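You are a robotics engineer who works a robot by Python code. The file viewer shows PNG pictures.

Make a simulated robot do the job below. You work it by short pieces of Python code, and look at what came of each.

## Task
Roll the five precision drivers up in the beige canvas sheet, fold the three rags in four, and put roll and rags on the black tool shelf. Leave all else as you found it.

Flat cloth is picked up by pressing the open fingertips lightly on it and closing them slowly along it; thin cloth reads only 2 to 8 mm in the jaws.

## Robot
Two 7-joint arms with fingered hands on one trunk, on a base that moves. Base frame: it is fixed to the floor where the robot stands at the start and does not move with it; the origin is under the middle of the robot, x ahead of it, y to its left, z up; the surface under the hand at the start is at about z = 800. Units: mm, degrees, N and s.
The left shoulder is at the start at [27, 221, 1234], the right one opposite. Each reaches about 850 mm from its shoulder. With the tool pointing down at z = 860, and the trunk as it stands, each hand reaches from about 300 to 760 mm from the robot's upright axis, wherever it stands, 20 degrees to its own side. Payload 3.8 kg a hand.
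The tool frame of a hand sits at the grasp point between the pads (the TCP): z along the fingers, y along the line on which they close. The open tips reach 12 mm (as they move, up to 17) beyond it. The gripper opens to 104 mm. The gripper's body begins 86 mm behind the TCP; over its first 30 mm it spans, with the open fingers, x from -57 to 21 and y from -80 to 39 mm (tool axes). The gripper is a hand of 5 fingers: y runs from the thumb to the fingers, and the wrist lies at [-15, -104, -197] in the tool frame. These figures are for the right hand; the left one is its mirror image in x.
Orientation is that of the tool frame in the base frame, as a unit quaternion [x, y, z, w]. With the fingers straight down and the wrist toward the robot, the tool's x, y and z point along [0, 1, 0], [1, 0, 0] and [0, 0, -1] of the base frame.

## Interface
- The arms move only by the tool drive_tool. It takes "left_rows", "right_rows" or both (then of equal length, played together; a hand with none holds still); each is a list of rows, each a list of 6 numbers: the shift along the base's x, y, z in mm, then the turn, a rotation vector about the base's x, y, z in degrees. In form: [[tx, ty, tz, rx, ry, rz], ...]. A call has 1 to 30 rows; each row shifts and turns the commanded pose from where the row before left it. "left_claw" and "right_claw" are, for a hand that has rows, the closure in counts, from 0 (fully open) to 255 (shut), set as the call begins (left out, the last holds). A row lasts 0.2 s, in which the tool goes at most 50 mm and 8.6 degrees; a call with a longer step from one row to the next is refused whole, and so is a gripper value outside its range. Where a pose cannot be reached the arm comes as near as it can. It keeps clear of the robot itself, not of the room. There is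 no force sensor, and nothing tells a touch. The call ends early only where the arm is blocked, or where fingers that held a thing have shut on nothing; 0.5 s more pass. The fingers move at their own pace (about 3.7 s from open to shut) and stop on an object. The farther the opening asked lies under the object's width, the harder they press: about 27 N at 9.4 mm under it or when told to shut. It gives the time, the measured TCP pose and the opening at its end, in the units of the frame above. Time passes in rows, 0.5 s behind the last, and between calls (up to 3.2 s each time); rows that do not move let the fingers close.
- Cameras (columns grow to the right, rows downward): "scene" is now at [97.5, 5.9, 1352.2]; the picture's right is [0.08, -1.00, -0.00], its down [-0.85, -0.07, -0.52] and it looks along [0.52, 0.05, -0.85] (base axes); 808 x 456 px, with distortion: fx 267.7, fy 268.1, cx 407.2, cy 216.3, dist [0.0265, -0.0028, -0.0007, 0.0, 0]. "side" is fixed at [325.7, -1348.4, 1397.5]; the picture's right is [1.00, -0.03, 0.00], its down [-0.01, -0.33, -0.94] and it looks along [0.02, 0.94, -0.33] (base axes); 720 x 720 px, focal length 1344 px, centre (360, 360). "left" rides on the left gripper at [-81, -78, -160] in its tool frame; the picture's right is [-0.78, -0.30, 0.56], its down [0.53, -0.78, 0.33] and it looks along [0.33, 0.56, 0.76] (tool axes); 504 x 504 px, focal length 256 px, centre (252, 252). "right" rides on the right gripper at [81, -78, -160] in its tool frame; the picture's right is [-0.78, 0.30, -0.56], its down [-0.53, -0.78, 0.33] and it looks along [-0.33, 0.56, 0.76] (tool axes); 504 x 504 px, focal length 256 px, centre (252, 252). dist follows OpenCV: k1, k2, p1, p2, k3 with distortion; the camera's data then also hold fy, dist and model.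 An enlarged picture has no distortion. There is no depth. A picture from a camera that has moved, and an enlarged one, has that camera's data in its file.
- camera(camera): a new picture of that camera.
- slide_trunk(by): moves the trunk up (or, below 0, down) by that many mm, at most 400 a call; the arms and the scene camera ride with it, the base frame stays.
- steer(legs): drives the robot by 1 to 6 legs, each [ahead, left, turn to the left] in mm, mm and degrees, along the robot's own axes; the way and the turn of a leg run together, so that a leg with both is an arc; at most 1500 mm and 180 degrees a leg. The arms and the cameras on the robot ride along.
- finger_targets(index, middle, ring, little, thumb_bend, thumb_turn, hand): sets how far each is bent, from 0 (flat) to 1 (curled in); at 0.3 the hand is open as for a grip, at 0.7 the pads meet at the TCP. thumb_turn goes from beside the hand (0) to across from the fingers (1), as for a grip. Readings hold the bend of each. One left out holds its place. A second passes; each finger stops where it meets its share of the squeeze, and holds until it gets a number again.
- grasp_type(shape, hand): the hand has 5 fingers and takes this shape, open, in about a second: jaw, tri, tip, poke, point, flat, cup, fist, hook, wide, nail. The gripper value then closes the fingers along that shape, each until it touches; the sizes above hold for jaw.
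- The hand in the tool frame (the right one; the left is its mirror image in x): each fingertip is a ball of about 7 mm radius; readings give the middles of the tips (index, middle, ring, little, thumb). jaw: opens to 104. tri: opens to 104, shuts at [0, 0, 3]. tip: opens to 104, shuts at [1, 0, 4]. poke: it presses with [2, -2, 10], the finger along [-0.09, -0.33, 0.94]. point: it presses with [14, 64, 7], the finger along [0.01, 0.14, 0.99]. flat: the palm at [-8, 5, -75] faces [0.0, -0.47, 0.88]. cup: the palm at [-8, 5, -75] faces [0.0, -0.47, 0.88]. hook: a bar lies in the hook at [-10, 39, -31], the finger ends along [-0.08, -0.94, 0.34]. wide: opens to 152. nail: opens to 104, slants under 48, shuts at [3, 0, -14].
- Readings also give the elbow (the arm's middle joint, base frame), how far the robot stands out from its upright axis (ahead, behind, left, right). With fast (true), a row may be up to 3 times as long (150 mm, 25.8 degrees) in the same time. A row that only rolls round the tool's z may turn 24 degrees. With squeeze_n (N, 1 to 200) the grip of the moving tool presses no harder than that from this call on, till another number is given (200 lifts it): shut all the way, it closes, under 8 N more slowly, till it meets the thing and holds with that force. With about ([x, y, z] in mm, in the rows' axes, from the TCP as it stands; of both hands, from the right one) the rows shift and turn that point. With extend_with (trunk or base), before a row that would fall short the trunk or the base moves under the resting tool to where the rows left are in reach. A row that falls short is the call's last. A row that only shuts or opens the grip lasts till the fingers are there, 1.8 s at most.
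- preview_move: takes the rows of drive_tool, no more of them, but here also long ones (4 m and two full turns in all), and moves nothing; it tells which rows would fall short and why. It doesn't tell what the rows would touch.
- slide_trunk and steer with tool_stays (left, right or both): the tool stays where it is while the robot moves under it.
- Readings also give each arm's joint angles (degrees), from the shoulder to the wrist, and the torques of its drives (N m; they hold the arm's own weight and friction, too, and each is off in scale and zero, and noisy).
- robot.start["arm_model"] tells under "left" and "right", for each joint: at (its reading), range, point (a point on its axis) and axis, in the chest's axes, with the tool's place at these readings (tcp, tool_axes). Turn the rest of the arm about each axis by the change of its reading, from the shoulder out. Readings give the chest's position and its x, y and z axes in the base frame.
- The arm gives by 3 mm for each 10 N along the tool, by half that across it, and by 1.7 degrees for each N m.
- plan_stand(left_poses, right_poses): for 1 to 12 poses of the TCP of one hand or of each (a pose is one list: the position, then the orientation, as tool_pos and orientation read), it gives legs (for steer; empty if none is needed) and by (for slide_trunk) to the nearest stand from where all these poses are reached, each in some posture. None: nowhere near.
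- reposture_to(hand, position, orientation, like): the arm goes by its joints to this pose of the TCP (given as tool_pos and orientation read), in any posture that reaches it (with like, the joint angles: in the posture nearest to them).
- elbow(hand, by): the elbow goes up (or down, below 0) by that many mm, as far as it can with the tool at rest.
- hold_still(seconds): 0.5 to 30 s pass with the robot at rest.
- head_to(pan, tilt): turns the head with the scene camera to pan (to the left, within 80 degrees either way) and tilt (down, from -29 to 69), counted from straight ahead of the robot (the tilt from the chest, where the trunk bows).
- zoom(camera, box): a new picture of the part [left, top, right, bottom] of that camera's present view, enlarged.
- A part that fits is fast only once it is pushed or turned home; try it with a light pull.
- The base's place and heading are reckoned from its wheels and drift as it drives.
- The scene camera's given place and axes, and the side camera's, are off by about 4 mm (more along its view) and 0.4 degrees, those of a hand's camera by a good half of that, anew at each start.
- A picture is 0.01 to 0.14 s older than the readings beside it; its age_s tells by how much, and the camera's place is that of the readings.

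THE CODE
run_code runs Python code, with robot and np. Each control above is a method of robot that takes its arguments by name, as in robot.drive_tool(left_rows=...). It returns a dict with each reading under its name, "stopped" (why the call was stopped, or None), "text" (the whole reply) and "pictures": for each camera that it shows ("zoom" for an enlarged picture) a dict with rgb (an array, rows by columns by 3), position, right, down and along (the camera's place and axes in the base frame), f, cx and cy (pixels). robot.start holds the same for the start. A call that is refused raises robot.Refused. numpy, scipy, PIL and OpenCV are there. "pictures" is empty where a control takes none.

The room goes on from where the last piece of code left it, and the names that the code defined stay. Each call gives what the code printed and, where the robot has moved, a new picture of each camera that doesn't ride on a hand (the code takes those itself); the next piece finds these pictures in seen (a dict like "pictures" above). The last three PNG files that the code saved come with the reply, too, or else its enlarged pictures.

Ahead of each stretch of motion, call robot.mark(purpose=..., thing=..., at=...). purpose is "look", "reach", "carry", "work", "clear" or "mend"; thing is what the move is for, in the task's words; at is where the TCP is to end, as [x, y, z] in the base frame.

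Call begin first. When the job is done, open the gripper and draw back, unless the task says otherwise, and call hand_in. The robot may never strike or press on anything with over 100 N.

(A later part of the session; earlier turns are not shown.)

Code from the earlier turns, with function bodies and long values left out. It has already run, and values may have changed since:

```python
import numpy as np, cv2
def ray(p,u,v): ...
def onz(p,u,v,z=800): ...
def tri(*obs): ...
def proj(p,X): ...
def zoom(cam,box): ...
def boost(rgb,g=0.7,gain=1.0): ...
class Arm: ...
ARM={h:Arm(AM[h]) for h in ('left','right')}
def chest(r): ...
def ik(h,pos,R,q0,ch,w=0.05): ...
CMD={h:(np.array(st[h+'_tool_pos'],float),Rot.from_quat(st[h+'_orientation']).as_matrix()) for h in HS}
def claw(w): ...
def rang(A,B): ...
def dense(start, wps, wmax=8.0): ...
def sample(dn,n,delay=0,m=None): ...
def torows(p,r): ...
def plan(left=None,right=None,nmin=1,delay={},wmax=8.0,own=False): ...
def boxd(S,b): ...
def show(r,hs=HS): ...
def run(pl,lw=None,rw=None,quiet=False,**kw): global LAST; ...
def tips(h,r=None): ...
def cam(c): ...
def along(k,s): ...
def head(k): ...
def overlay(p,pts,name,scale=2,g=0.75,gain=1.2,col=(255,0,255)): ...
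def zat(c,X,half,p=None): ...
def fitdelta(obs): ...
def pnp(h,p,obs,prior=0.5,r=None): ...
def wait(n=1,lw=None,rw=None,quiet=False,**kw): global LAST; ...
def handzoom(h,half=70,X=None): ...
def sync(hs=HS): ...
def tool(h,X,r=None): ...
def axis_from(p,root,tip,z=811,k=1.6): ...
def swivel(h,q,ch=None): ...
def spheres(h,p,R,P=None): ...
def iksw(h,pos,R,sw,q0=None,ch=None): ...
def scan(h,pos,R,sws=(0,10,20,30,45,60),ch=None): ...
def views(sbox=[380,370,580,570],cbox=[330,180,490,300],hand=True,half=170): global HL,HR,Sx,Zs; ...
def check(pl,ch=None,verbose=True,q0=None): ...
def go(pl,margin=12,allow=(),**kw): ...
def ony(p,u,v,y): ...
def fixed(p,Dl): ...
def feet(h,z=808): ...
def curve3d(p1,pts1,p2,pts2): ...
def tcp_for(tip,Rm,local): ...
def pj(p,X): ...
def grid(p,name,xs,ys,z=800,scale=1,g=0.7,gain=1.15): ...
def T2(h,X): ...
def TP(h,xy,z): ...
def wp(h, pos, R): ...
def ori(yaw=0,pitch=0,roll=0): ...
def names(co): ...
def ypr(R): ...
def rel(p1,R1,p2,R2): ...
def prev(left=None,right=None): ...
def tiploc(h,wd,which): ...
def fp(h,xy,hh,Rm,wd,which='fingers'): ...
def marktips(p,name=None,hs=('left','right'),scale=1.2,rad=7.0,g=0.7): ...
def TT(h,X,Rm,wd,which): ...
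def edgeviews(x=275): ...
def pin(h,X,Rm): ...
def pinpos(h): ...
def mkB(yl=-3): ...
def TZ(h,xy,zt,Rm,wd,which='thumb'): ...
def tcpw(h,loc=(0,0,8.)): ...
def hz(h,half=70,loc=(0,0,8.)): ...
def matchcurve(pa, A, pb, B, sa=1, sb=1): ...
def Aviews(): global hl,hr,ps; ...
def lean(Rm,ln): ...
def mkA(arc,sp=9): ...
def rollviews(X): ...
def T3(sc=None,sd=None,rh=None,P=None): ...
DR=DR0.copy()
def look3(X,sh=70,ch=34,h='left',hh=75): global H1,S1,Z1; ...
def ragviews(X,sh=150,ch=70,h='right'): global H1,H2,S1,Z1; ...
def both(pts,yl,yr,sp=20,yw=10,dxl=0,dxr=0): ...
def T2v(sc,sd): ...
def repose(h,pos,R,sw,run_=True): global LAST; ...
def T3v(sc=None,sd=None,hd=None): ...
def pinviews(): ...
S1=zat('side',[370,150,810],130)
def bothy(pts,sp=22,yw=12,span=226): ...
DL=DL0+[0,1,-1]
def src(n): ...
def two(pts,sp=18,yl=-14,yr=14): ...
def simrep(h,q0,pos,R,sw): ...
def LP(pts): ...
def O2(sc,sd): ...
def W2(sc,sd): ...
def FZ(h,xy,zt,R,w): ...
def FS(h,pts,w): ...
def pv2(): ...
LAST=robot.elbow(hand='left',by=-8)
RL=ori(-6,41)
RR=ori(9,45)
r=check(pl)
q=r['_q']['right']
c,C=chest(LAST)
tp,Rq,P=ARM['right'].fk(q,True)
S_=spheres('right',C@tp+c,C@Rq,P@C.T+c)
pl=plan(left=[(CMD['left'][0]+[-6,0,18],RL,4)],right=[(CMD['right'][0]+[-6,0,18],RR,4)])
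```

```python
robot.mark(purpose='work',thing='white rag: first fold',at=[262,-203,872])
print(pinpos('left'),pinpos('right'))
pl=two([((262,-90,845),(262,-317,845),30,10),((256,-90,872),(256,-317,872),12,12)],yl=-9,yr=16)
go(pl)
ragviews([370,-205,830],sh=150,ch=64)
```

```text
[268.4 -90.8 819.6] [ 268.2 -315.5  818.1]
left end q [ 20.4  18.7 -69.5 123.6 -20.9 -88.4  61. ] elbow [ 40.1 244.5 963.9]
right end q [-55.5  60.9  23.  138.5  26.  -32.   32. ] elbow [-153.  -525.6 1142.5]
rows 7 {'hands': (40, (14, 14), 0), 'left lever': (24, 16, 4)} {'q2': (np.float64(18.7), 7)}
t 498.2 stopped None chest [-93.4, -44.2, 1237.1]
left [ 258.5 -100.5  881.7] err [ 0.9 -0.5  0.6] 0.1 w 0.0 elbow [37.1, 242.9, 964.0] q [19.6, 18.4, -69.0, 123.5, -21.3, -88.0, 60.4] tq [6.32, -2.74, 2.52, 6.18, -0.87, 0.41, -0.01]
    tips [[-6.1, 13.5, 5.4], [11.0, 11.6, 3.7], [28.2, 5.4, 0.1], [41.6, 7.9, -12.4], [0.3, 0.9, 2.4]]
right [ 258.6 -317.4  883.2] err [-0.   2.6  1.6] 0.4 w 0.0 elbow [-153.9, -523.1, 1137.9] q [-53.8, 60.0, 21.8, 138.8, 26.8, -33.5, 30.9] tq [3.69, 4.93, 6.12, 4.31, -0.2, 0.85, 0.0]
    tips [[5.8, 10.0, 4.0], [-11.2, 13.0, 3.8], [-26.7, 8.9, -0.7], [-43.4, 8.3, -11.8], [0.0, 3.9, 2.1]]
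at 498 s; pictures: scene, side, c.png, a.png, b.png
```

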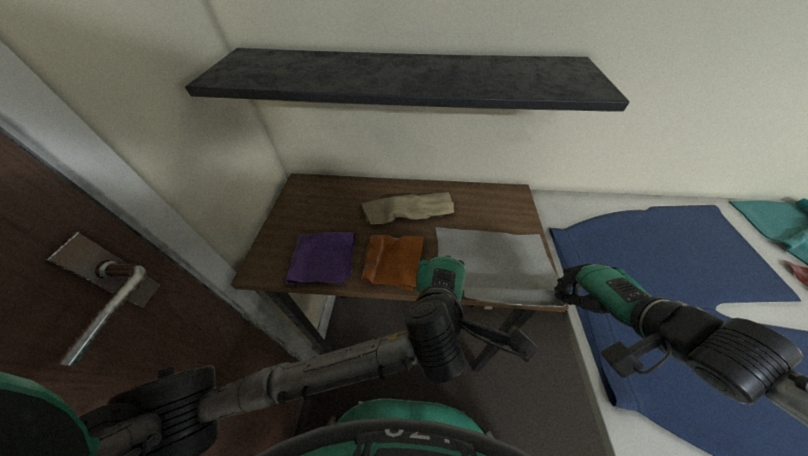

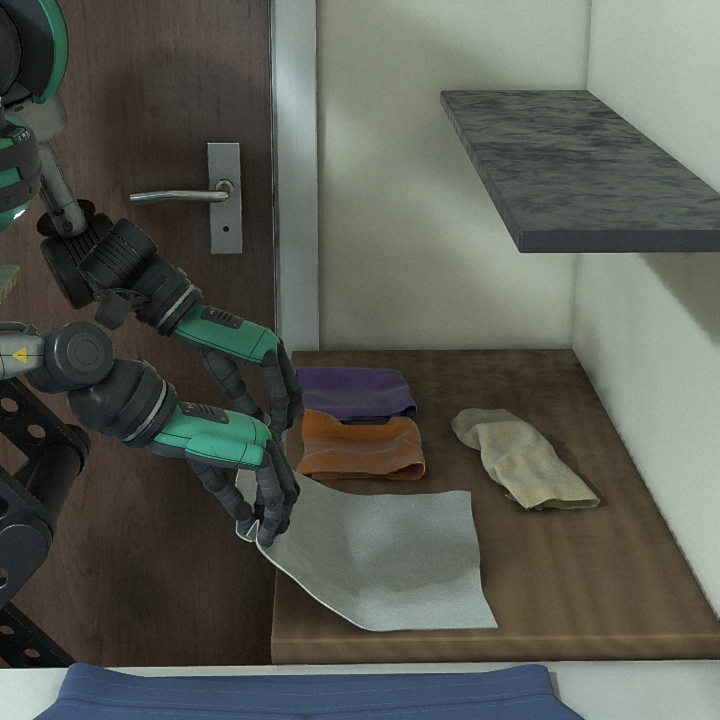

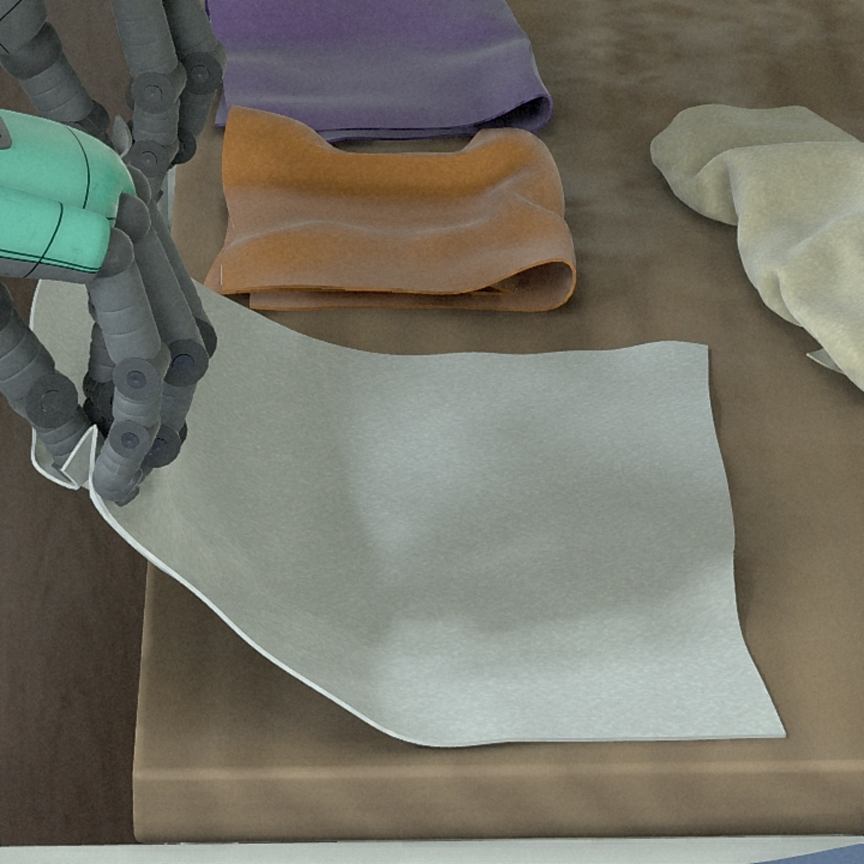

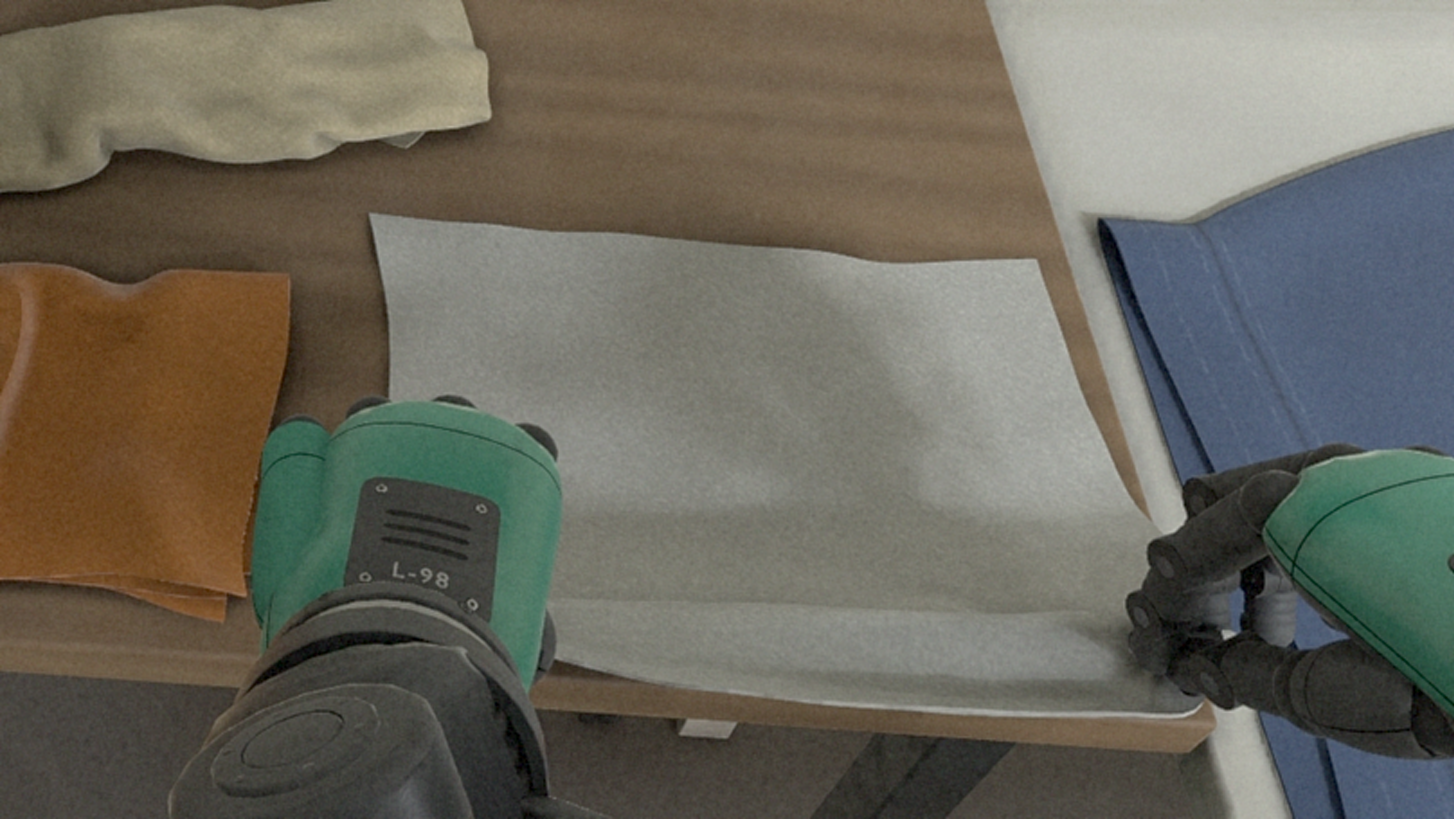

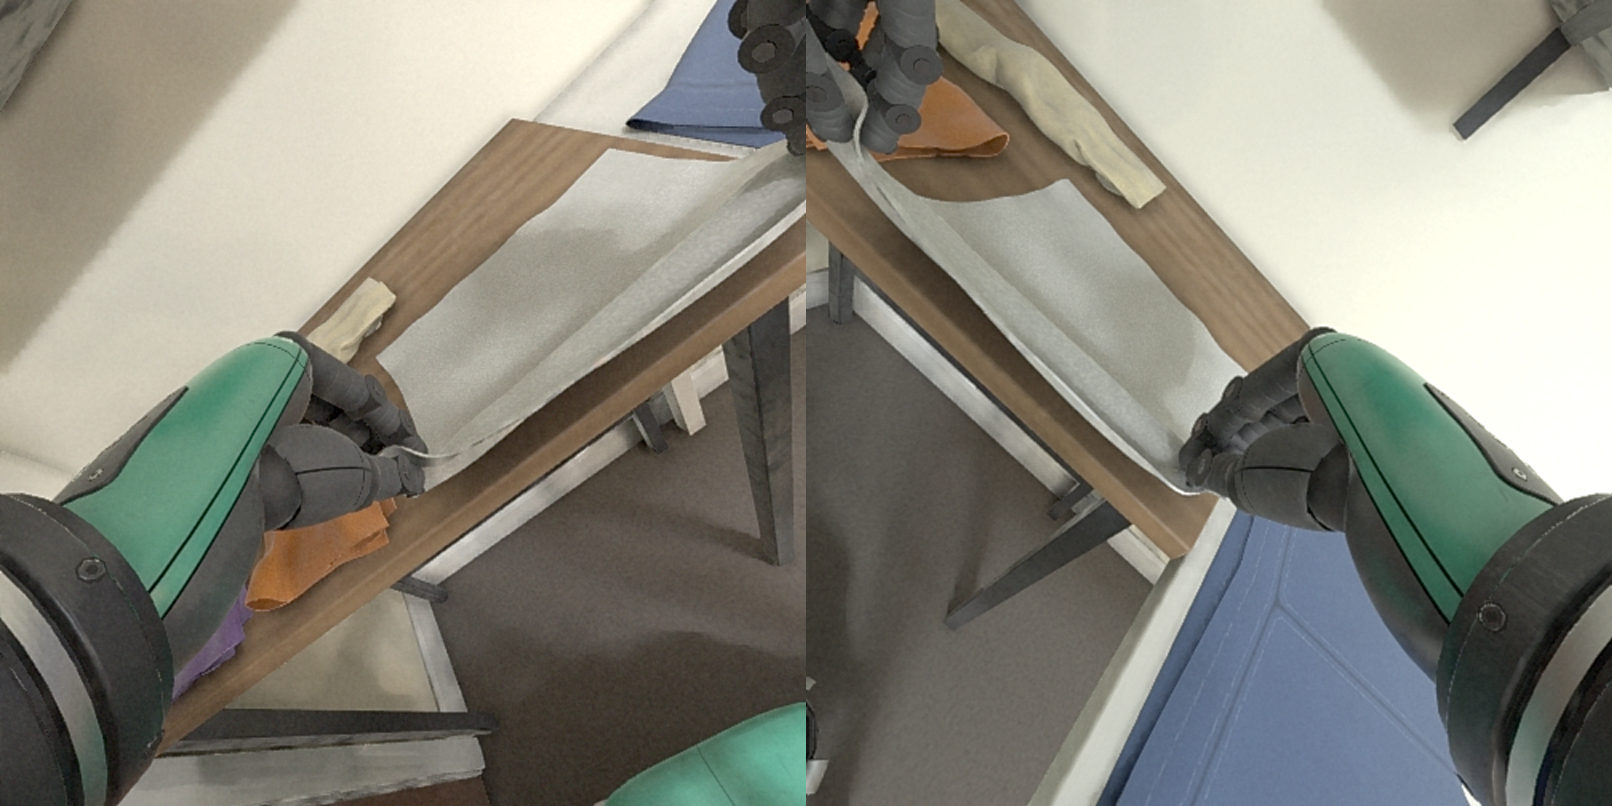

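```python
FLc=T2v((370,213),(708,346));FRc=T2v((1036,260),(786,737));print(FLc,FRc)
# side edges as seen by the side camera, on the plane of each side
def onplane_y(p,u,v,y):
    o,d=ray(p,u,v);return o+d*(y-o[1])/d[1]
R_=[onplane_y(S1,u/1.2,v/1.2,y) for u,v,y in ((786,737,-340),(440,746,-343),(400,738,-342),(280,670,-338),(180,582,-334),(110,520,-331),(90,490,-330),(95,428,-330),(62,465,-330),(75,487,-330))]
print(np.array(R_).round(),np.cumsum([np.linalg.norm(a-b) for a,b in zip(R_,R_[1:])]).round())
L_=[onplane_y(S1,u/1.2,v/1.2,y) for u,v,y in ((708,346,-68),(400,354,-74),(330,342,-74),(200,285,-74))]
print(np.array(L_).round(),np.cumsum([np.linalg.norm(a-b) for a,b in zip(L_,L_[1:])]).round(),np.linalg.norm(L_[-1]-[256,-74,872]))
print('left tip',onplane_y(S1,118/1.2,117/1.2,-72),pinpos('left'),tips('left')+DL)
```

```text
(array([475.2, -75.4, 799.1]), [0.2, 0.2]) (array([ 470.5, -346.2,  798.9]), [0.6, 0.6])
[[ 471. -340.  795.]
 [ 367. -343.  795.]
 [ 356. -342.  797.]
 [ 320. -338.  819.]
 [ 291. -334.  846.]
 [ 271. -331.  865.]
 [ 265. -330.  875.]
 [ 267. -330.  895.]
 [ 257. -330.  883.]
 [ 261. -330.  876.]] [104. 116. 157. 197. 225. 236. 257. 272. 280.]
[[476. -68. 796.]
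 [363. -74. 797.]
 [338. -74. 802.]
 [291. -74. 825.]] [113. 139. 191.] 59.07996869239507
left tip [263.4 -72.  889.2] [256. -90. 872.] [[270.2 -98.8 874.2]
 [270.7 -81.6 875.5]
 [266.7 -63.5 877.7]
 [268.7 -50.2 890.5]
 [258.4 -90.4 874.5]]
at 498 s; pictures: none, as the robot has not moved
```

```python
pl=two([((292,-90,894),(288,-319,889),4,16),((330,-91,903),(322,-321,895),-2,16),((364,-92,880),(348,-323,876),-7,16),((394,-92,851),(376,-325,850),-11,14),((416,-92,831),(398,-326,831),-14,11)],yl=-14,yr=16)
go(pl)
ragviews([410,-205,815],sh=110,ch=56)
```

```text
left end q [ 41.7   1.1 -49.4  76.3  16.5 -82.1  34. ] elbow [ 143.3  159.9 1017.7]
right end q [-65.  132.6  28.2  97.1  84.  -23.6  36.2] elbow [ 148.8 -470.9 1287.3]
rows 15 {'hands': (28, (14, 14), 15), 'left lever': (41, 16, 1), 'right limit': (1, 15)} {'q2': (np.float64(1.1), 15)}
t 501.6 stopped None chest [-93.0, -44.2, 1237.2]
left [ 419.8 -103.8  839.8] err [ 0.4 -1.3  0.2] 0.4 w 0.0 elbow [141.0, 157.9, 1016.2] q [41.2, 0.6, -48.4, 76.3, 15.9, -82.1, 33.2] tq [13.03, -2.0, 3.6, 5.93, -0.71, -0.01, -0.11]
    tips [[-5.7, 13.7, 4.9], [11.3, 10.8, 3.0], [28.2, 5.4, 0.1], [41.6, 7.9, -12.4], [0.3, 0.9, 2.4]]
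right [ 403.2 -325.4  841.5] err [0.8 3.1 1.4] 0.4 w 0.0 elbow [154.9, -462.9, 1295.0] q [-63.5, 135.0, 25.6, 97.2, 85.7, -22.2, 37.4] tq [14.95, 1.22, 5.21, -2.47, -0.19, 0.09, 0.01]
    tips [[5.8, 10.0, 4.0], [-11.2, 13.0, 3.8], [-26.7, 8.9, -0.7], [-43.4, 8.3, -11.8], [0.0, 3.9, 2.1]]
at 502 s; pictures: scene, side, c.png, a.png, b.png
```

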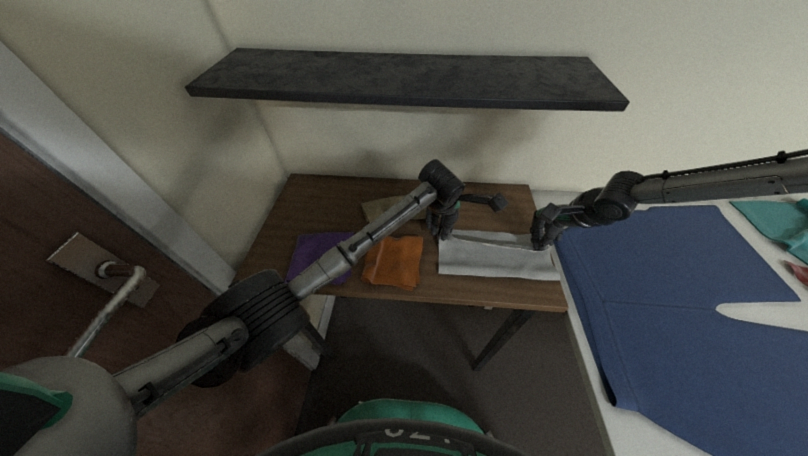

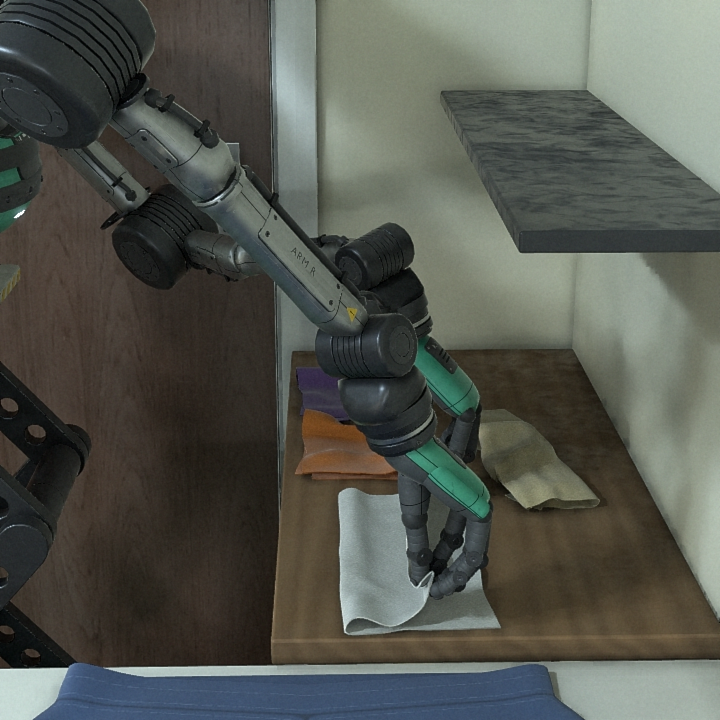

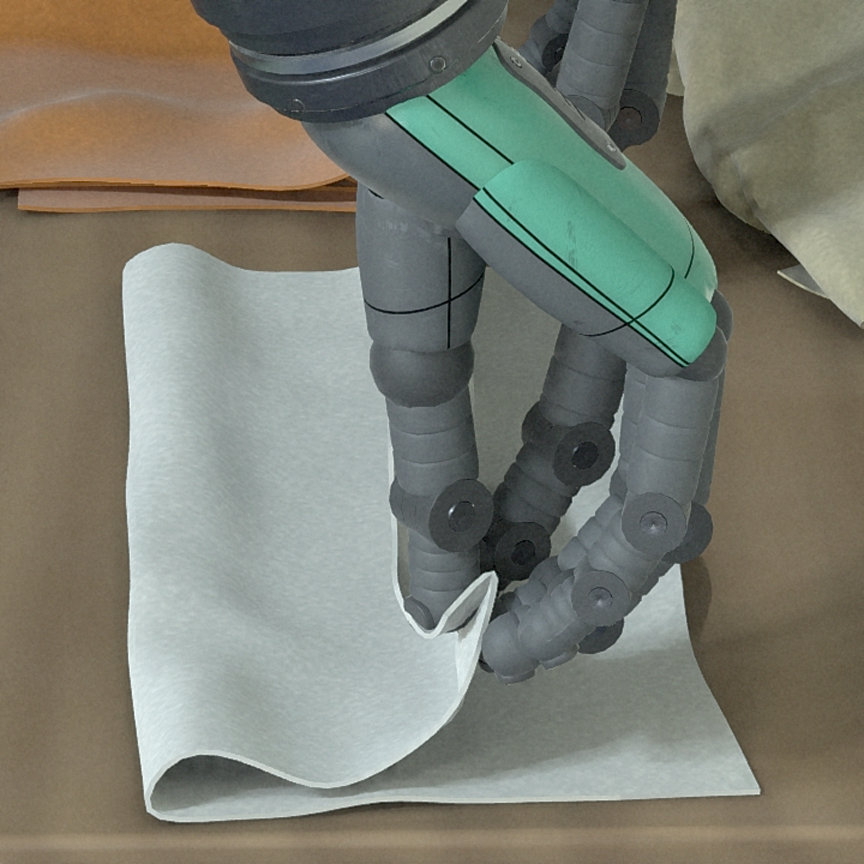

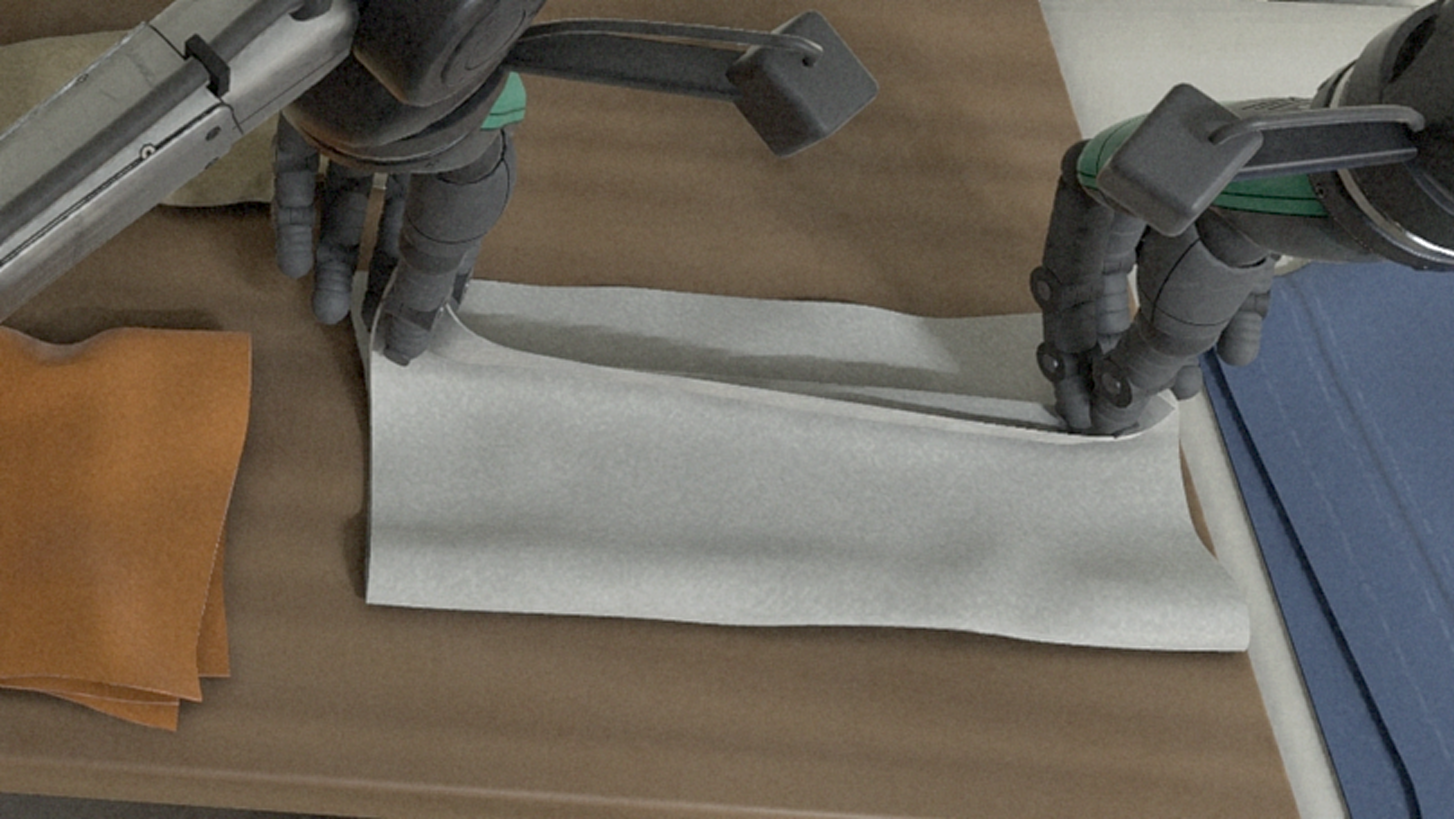

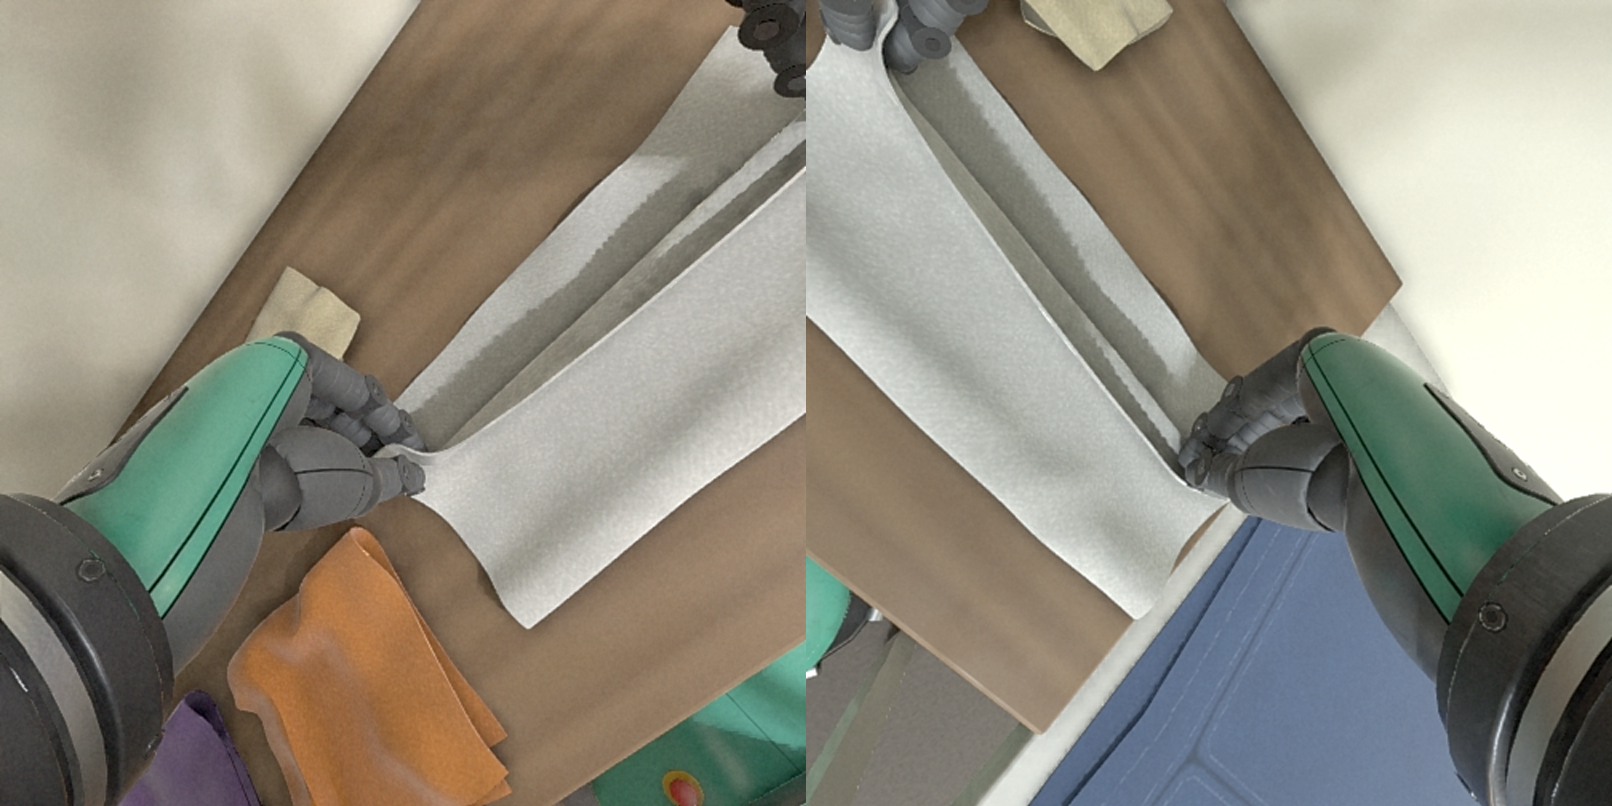

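```python
pl=two([((432,-92,822),(414,-327,825),-15,9),((444,-92,816),(426,-328,821),-16,7)],yl=-14,yr=16)
go(pl,allow=('left table','right table'))
robot.mark(purpose='clear',thing='white rag: let go of the first fold',at=[470,-210,850])
pL,R1=CMD['left'];pR,R2=CMD['right']
pl=plan(left=[(pL+[8,0,6],R1,2)],right=[(pR+[6,0,8],R2,2)],nmin=5)
go(pl,lw=24,rw=24,allow=('left table','right table'),quiet=True)
pv2();marktips(zat('scene',[420,-205,815],50),'a.png',hs=(),scale=1.8)
```

```text
left end q [ 45.8  -3.1 -47.3  63.5  17.7 -77.8  29.9] elbow [ 157.6  138.8 1034.1]
right end q [-65.  146.   19.1  87.4 114.2 -16.5  17.1] elbow [ 186.6 -420.9 1300.1]
rows 5 {'hands': (27, (14, 14), 5), 'right limit': (2, 5)} {'q2': (np.float64(-3.1), 5)}
t 503.1 stopped None chest [-93.3, -44.2, 1237.0]
left [ 447.6 -103.7  825.8] err [ 0.1 -1.2  1.2] 0.3 w 0.0 elbow [164.1, 147.0, 1039.9] q [48.0, -1.3, -51.5, 63.6, 21.8, -76.8, 32.4] tq [14.06, -0.62, 3.43, 4.79, -0.8, -0.12, -0.13]
    tips [[-7.0, 12.7, 5.0], [11.3, 10.8, 3.0], [28.2, 5.4, 0.1], [41.6, 7.9, -12.4], [0.3, 0.9, 2.4]]
right [ 430.8 -326.8  831.9] err [0.3 3.6 1.8] 0.3 w 0.0 elbow [179.8, -433.0, 1292.0] q [-66.6, 142.8, 23.8, 87.5, 107.2, -20.0, 21.2] tq [15.73, 0.94, 4.17, -4.03, -0.35, 0.2, -0.05]
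    tips [[5.8, 10.0, 4.0], [-11.2, 13.0, 3.8], [-26.7, 8.9, -0.7], [-43.4, 8.3, -11.8], [0.0, 3.9, 2.1]]
left end q [ 49.5  -2.  -51.1  61.5  22.3 -76.7  31.5] elbow [ 169.3  143.1 1046.4]
right end q [-64.8 145.5  20.4  86.4 115.8 -18.4  15. ] elbow [ 185.1 -422.5 1300.6]
rows 7 {'hands': (27, (14, 14), 2), 'right limit': (1, 7)} {'q2': (np.float64(-2.0), 7)}
at 506 s; pictures: scene, side, b.png, a.png
```

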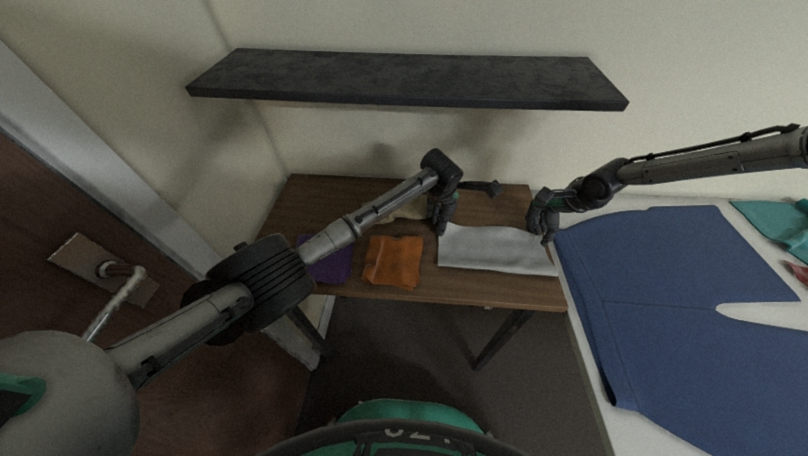

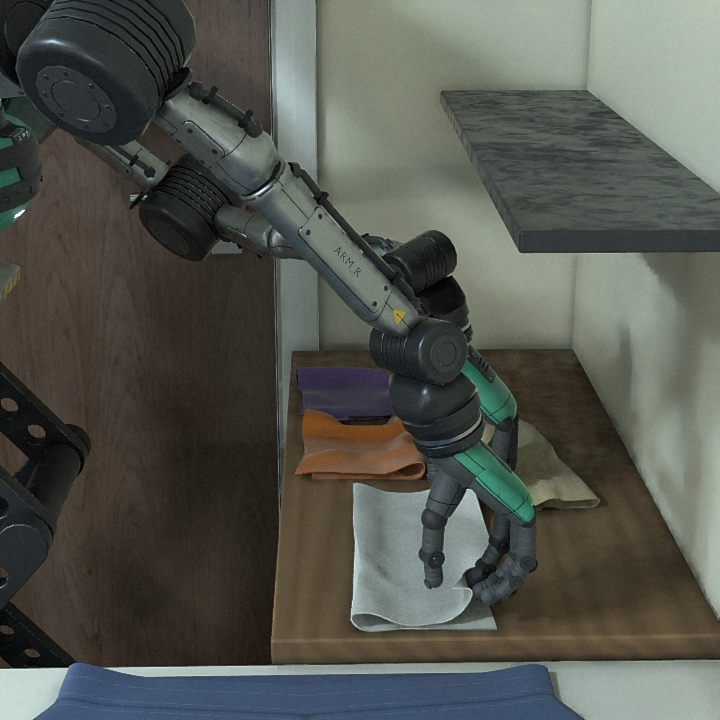

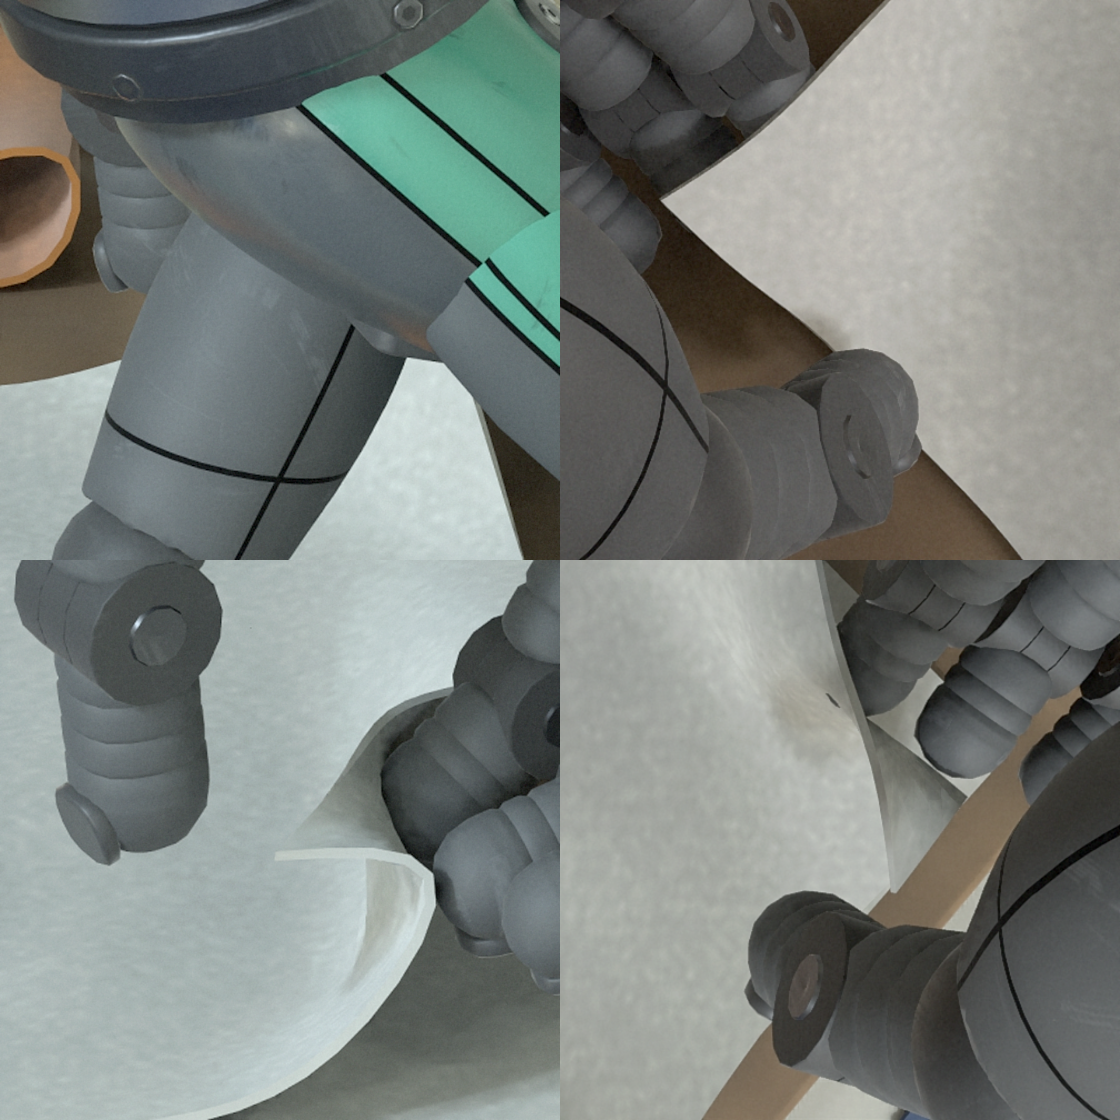

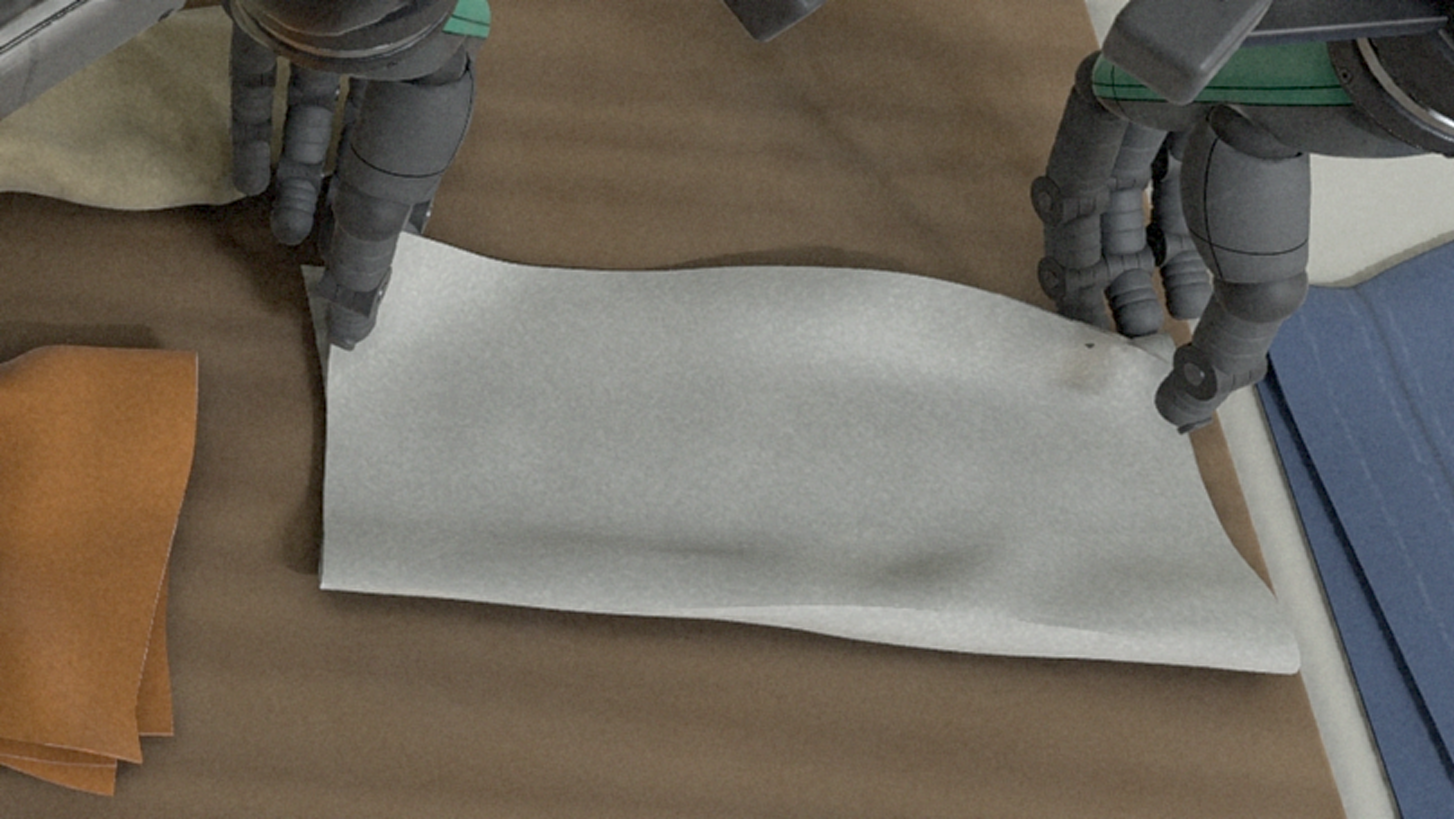

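```python
pL,R1=CMD['left'];pR,R2=CMD['right']
print(tips('left')+DL,tips('right')+DR)
R2b=ori(16,-6)
pl=plan(left=[(pL+[7,8,4],R1,6),(pL+[6,22,26],ori(-14,-10),12),(pL+[-12,50,62],ori(-14,-2),18)],
        right=[(pR+[22,-3,-4],ori(16,-9),8),(pR+[52,-3,-8],R2b,9),(pR+[62,-3,10],R2b,10),(pR+[50,0,45],R2b,16)])
r=check(pl)
print(robot.preview_move(left_rows=torows(*pl['left']),right_rows=torows(*pl['right']))['text'][:600])
```

```text
[[ 469.5 -102.9  816.2]
 [ 473.1  -86.5  816.1]
 [ 479.2  -72.   820. ]
 [ 486.7  -57.2  830.8]
 [ 434.4  -88.2  827.9]] [[ 448.7 -313.7  824.5]
 [ 453.6 -330.6  824. ]
 [ 460.1 -346.8  827.5]
 [ 468.4 -358.   839.1]
 [ 413.5 -330.   837.3]]
left end q [ 43.9  16.1 -52.9  93.   19.8 -77.9  39.4] elbow [ 147.1  234.8 1028.6]
right end q [-60.4 146.   18.6  85.1 122.8 -11.6   8.8] elbow [ 180.1 -421.3 1319.2]
rows 12 {'hands': (27, (14, 14), 0), 'right limit': (2, 12), 'right ikerr': (np.float64(2.8), np.float64(0.5), 10), 'right shelf': (29, 11, 12), 'left lever': (39, 16, 12)} {'q2': (np.float64(-0.6), 0)}
right hand would fall short: row 5, 6, 7 (row 5: joint 1, 2 at its end (1 is at the shoulder); short by 5.0 mm and 0.0 degrees; another posture of the arm reaches the last pose; with extend_with the robot looks for a place from which the rows are in reach)
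left fingertips at the last pose, as now bent (base frame): [[460.0, -63.0, 888.0], [465.0, -47.0, 888.0], [470.0, -31.0, 892.0], [475.0, -16.0, 904.0], [424.0, -48.0, 890.0]]
right fingertips at the last pose, as now bent (base frame): [[503.0, -317.0, 879.0], [508.0, -333.0, 879.0], [514.0, -349.0, 882.0], [521.0, -362.0, 894.0], [466.0, -
at 506 s; pictures: scene, side
```

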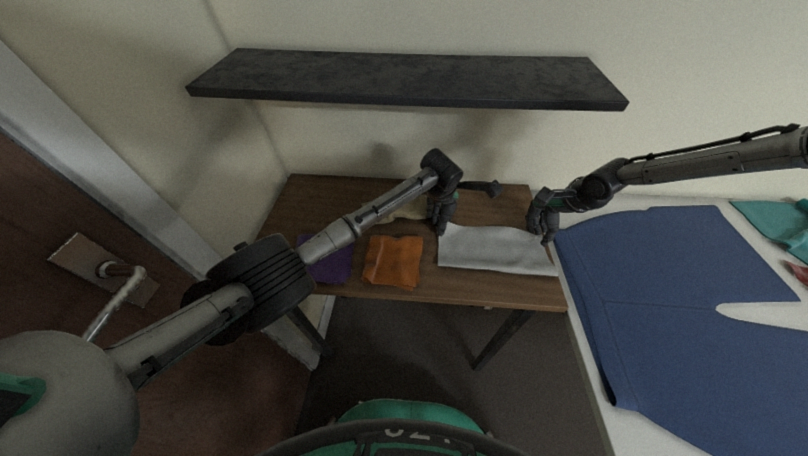

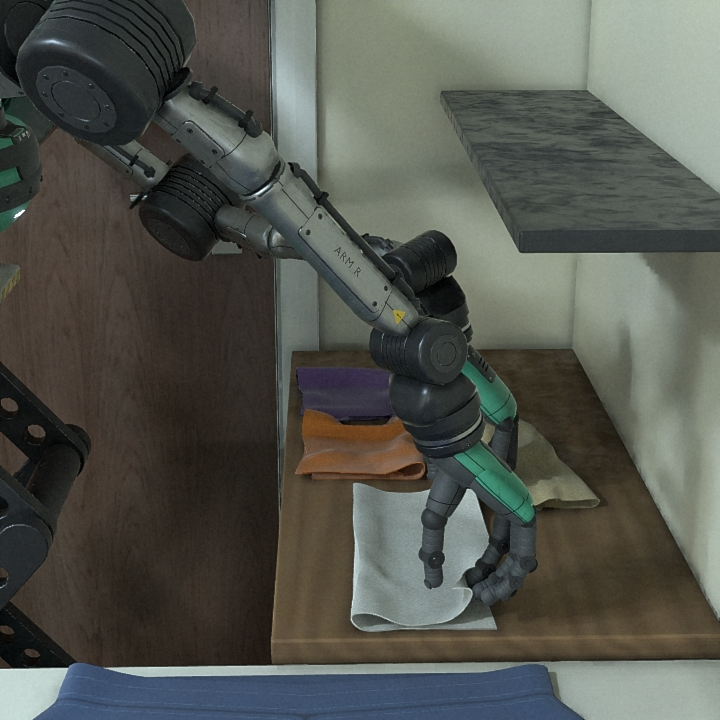

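```python
LAST=robot.elbow(hand='right',by=-230);print(LAST['right_elbow'],LAST['right_joint angles'],LAST['right_tool_pos'],LAST['stopped'],LAST['text'][:300])
```

```text
[179.0, -434.2, 1292.0] [-66.5, 142.4, 25.1, 86.6, 108.1, -21.7, 19.6] [436.9, -327.7, 839.2] None time: 506.2
left_tool_pos: [455.4, -103.2, 830.4]
left_orientation: [0.781, 0.609, -0.085, -0.108]
left_grip_width: 24.1
left_shape: jaw
left_bend: [0.61, 0.6, 0.61, 0.61, 0.61, 1.0]
left_fingertips: [[-5.8, 19.4, 3.8], [11.0, 19.0, 4.0], [26.6, 20.2, -0.4], [42.7, 20.8, -11.8], [-0.1, -20.0, 2.9]]
at 506 s; pictures: scene, side
```

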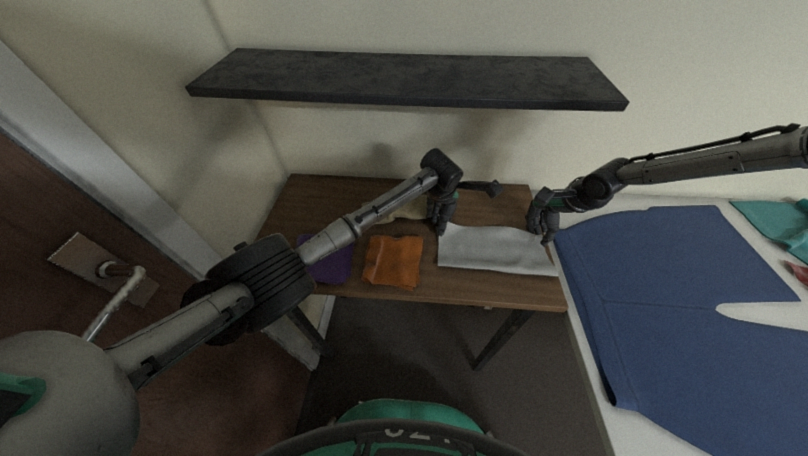

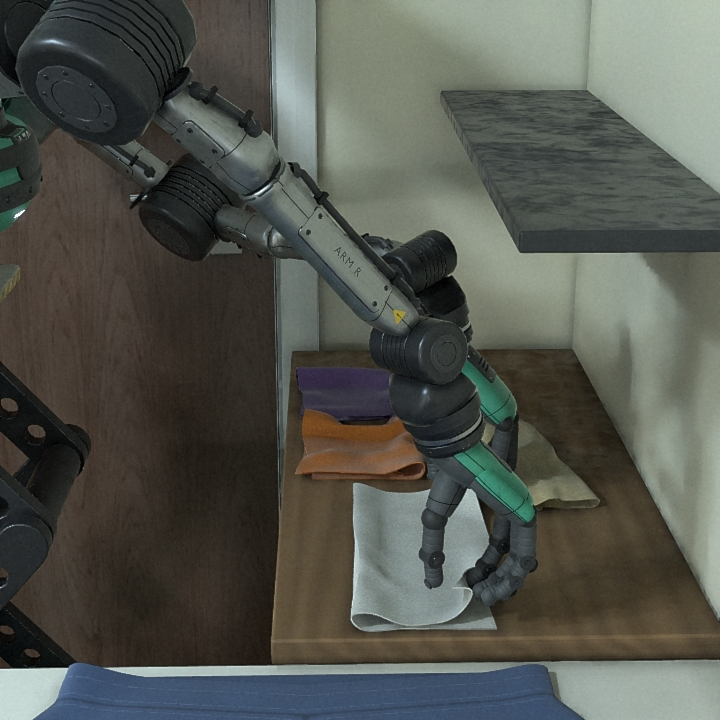

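```python
pl=plan(left=[(pL+[7,8,4],R1,6),(pL+[6,22,26],ori(-14,-10),12),(pL+[-12,50,62],ori(-14,-2),18)],
        right=[(pR+[20,-3,-5],ori(16,-9),8),(pR+[48,-3,-9],ori(16,0),9),(pR+[56,-3,10],ori(16,3),10),(pR+[30,0,50],ori(16,2),16),(pR+[-20,0,85],ori(20,0),22)])
r=check(pl)
print(robot.preview_move(left_rows=torows(*pl['left']),right_rows=torows(*pl['right']))['text'][:300])
```

```text
left end q [ 43.9  16.1 -52.9  93.1  19.8 -77.9  39.3] elbow [ 147.   234.7 1028.5]
right end q [-41.1 144.1   2.4 108.6 -22.1  -3.8 151.1] elbow [ 133.4 -436.  1383.4]
rows 15 {'hands': (27, (14, 14), 0), 'right limit': (2, 15), 'right ikerr': (np.float64(5.6), np.float64(0.4), 8), 'left lever': (39, 16, 15)} {'q2': (np.float64(-0.6), 0)}
right hand would fall short: row 6, 7 (row 6: joint 1, 2 at its end (1 is at the shoulder); short by 7.0 mm and 2.0 degrees; another posture of the arm reaches the last pose; with extend_with the robot looks for a place from which the rows are in reach)
left fingertips at the last pose, as now bent
at 506 s; pictures: scene, side
```

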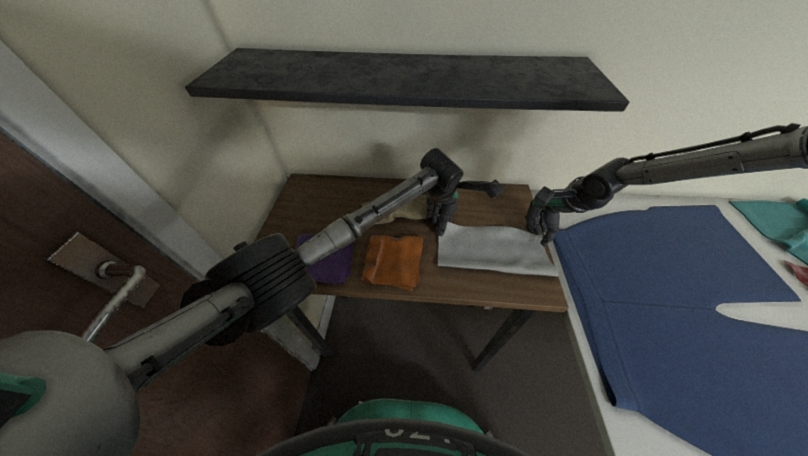

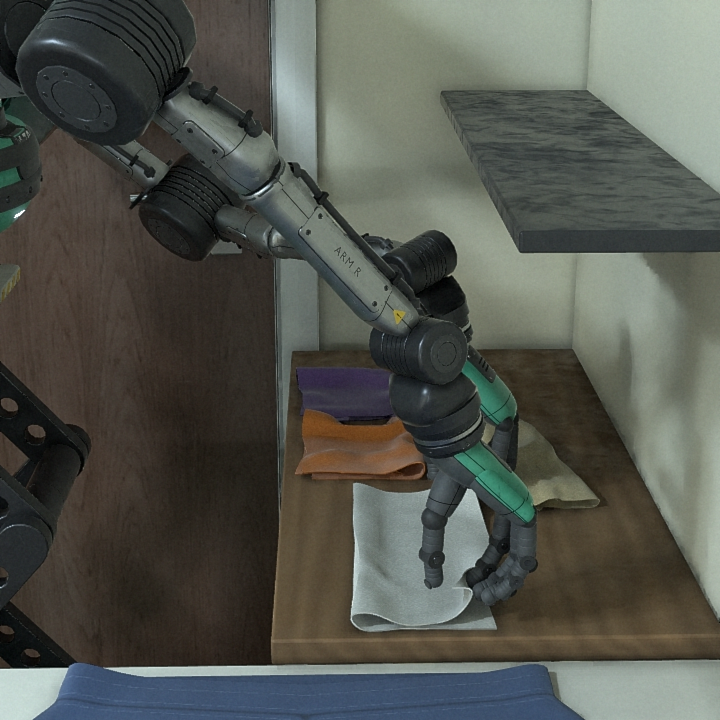

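```python
LW=[(pL+[7,8,4],R1,6),(pL+[6,22,26],ori(-14,-10),12),(pL+[-12,50,62],ori(-14,-2),18)]
V={'a':[(pR+[25,-3,-3],R2,8),(pR+[45,-3,0],R2,9),(pR+[40,-3,30],R2,12),(pR+[-10,0,80],ori(20,-12),22)],
   'b':[(pR+[25,-3,0],R2,8),(pR+[40,-3,6],R2,9),(pR+[30,-3,35],R2,12),(pR+[-10,0,80],ori(20,-12),22)],
   'c':[(pR+[25,-6,-5],ori(24,-15),8),(pR+[48,-6,-6],ori(28,-14),9),(pR+[45,-3,25],ori(30,-14),12),(pR+[-10,0,80],ori(34,-10),22)]}
for k_,v in V.items():
    pl=plan(left=LW,right=v);print(k_,end=' ');r=check(pl,verbose=False);print(r['_q']['right'])
    print(robot.preview_move(left_rows=torows(*pl['left']),right_rows=torows(*pl['right']))['text'][:140])
```

```text
a rows 13 {'hands': (27, (14, 14), 0), 'right limit': (2, 10), 'right ikerr': (np.float64(2.9), np.float64(0.8), 9), 'right shelf': (11, 11, 10), 'left lever': (39, 16, 13)} {'q2': (np.float64(-0.6), 0)}
[-48.  141.8  14.4  98.3 119.  -18.7   8.9]
right hand would fall short: row 3, 4, 5, 6 (row 3: joint 1, 2 at its end (1 is at the shoulder); short by 6.0 mm and 0.0 degrees; another p
b rows 12 {'hands': (27, (14, 14), 0), 'right limit': (2, 9), 'right ikerr': (np.float64(6.4), np.float64(1.6), 7), 'right shelf': (16, 11, 9), 'left lever': (39, 16, 12)} {'q2': (np.float64(-0.6), 0)}
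[-48.  141.7  14.5  98.3 118.8 -18.8   9. ]
right hand would fall short: row 3, 4, 5 (row 3: joint 1, 2 at its end (1 is at the shoulder); short by 4.0 mm and 0.0 degrees; another post
c rows 14 {'hands': (27, (14, 14), 0), 'right limit': (2, 11), 'right ikerr': (np.float64(2.3), np.float64(0.6), 10), 'right shelf': (10, 11, 10), 'left lever': (39, 16, 14)} {'q2': (np.float64(-0.6), 0)}
[-48.9 139.6  14.9  96.2 140.6 -19.1 -26.7]
right hand would fall short: row 3, 4, 5, 6 (row 3: joint 1, 2 at its end (1 is at the shoulder); short by 5.0 mm and 1.0 degrees; another p
at 506 s; pictures: scene, side
```

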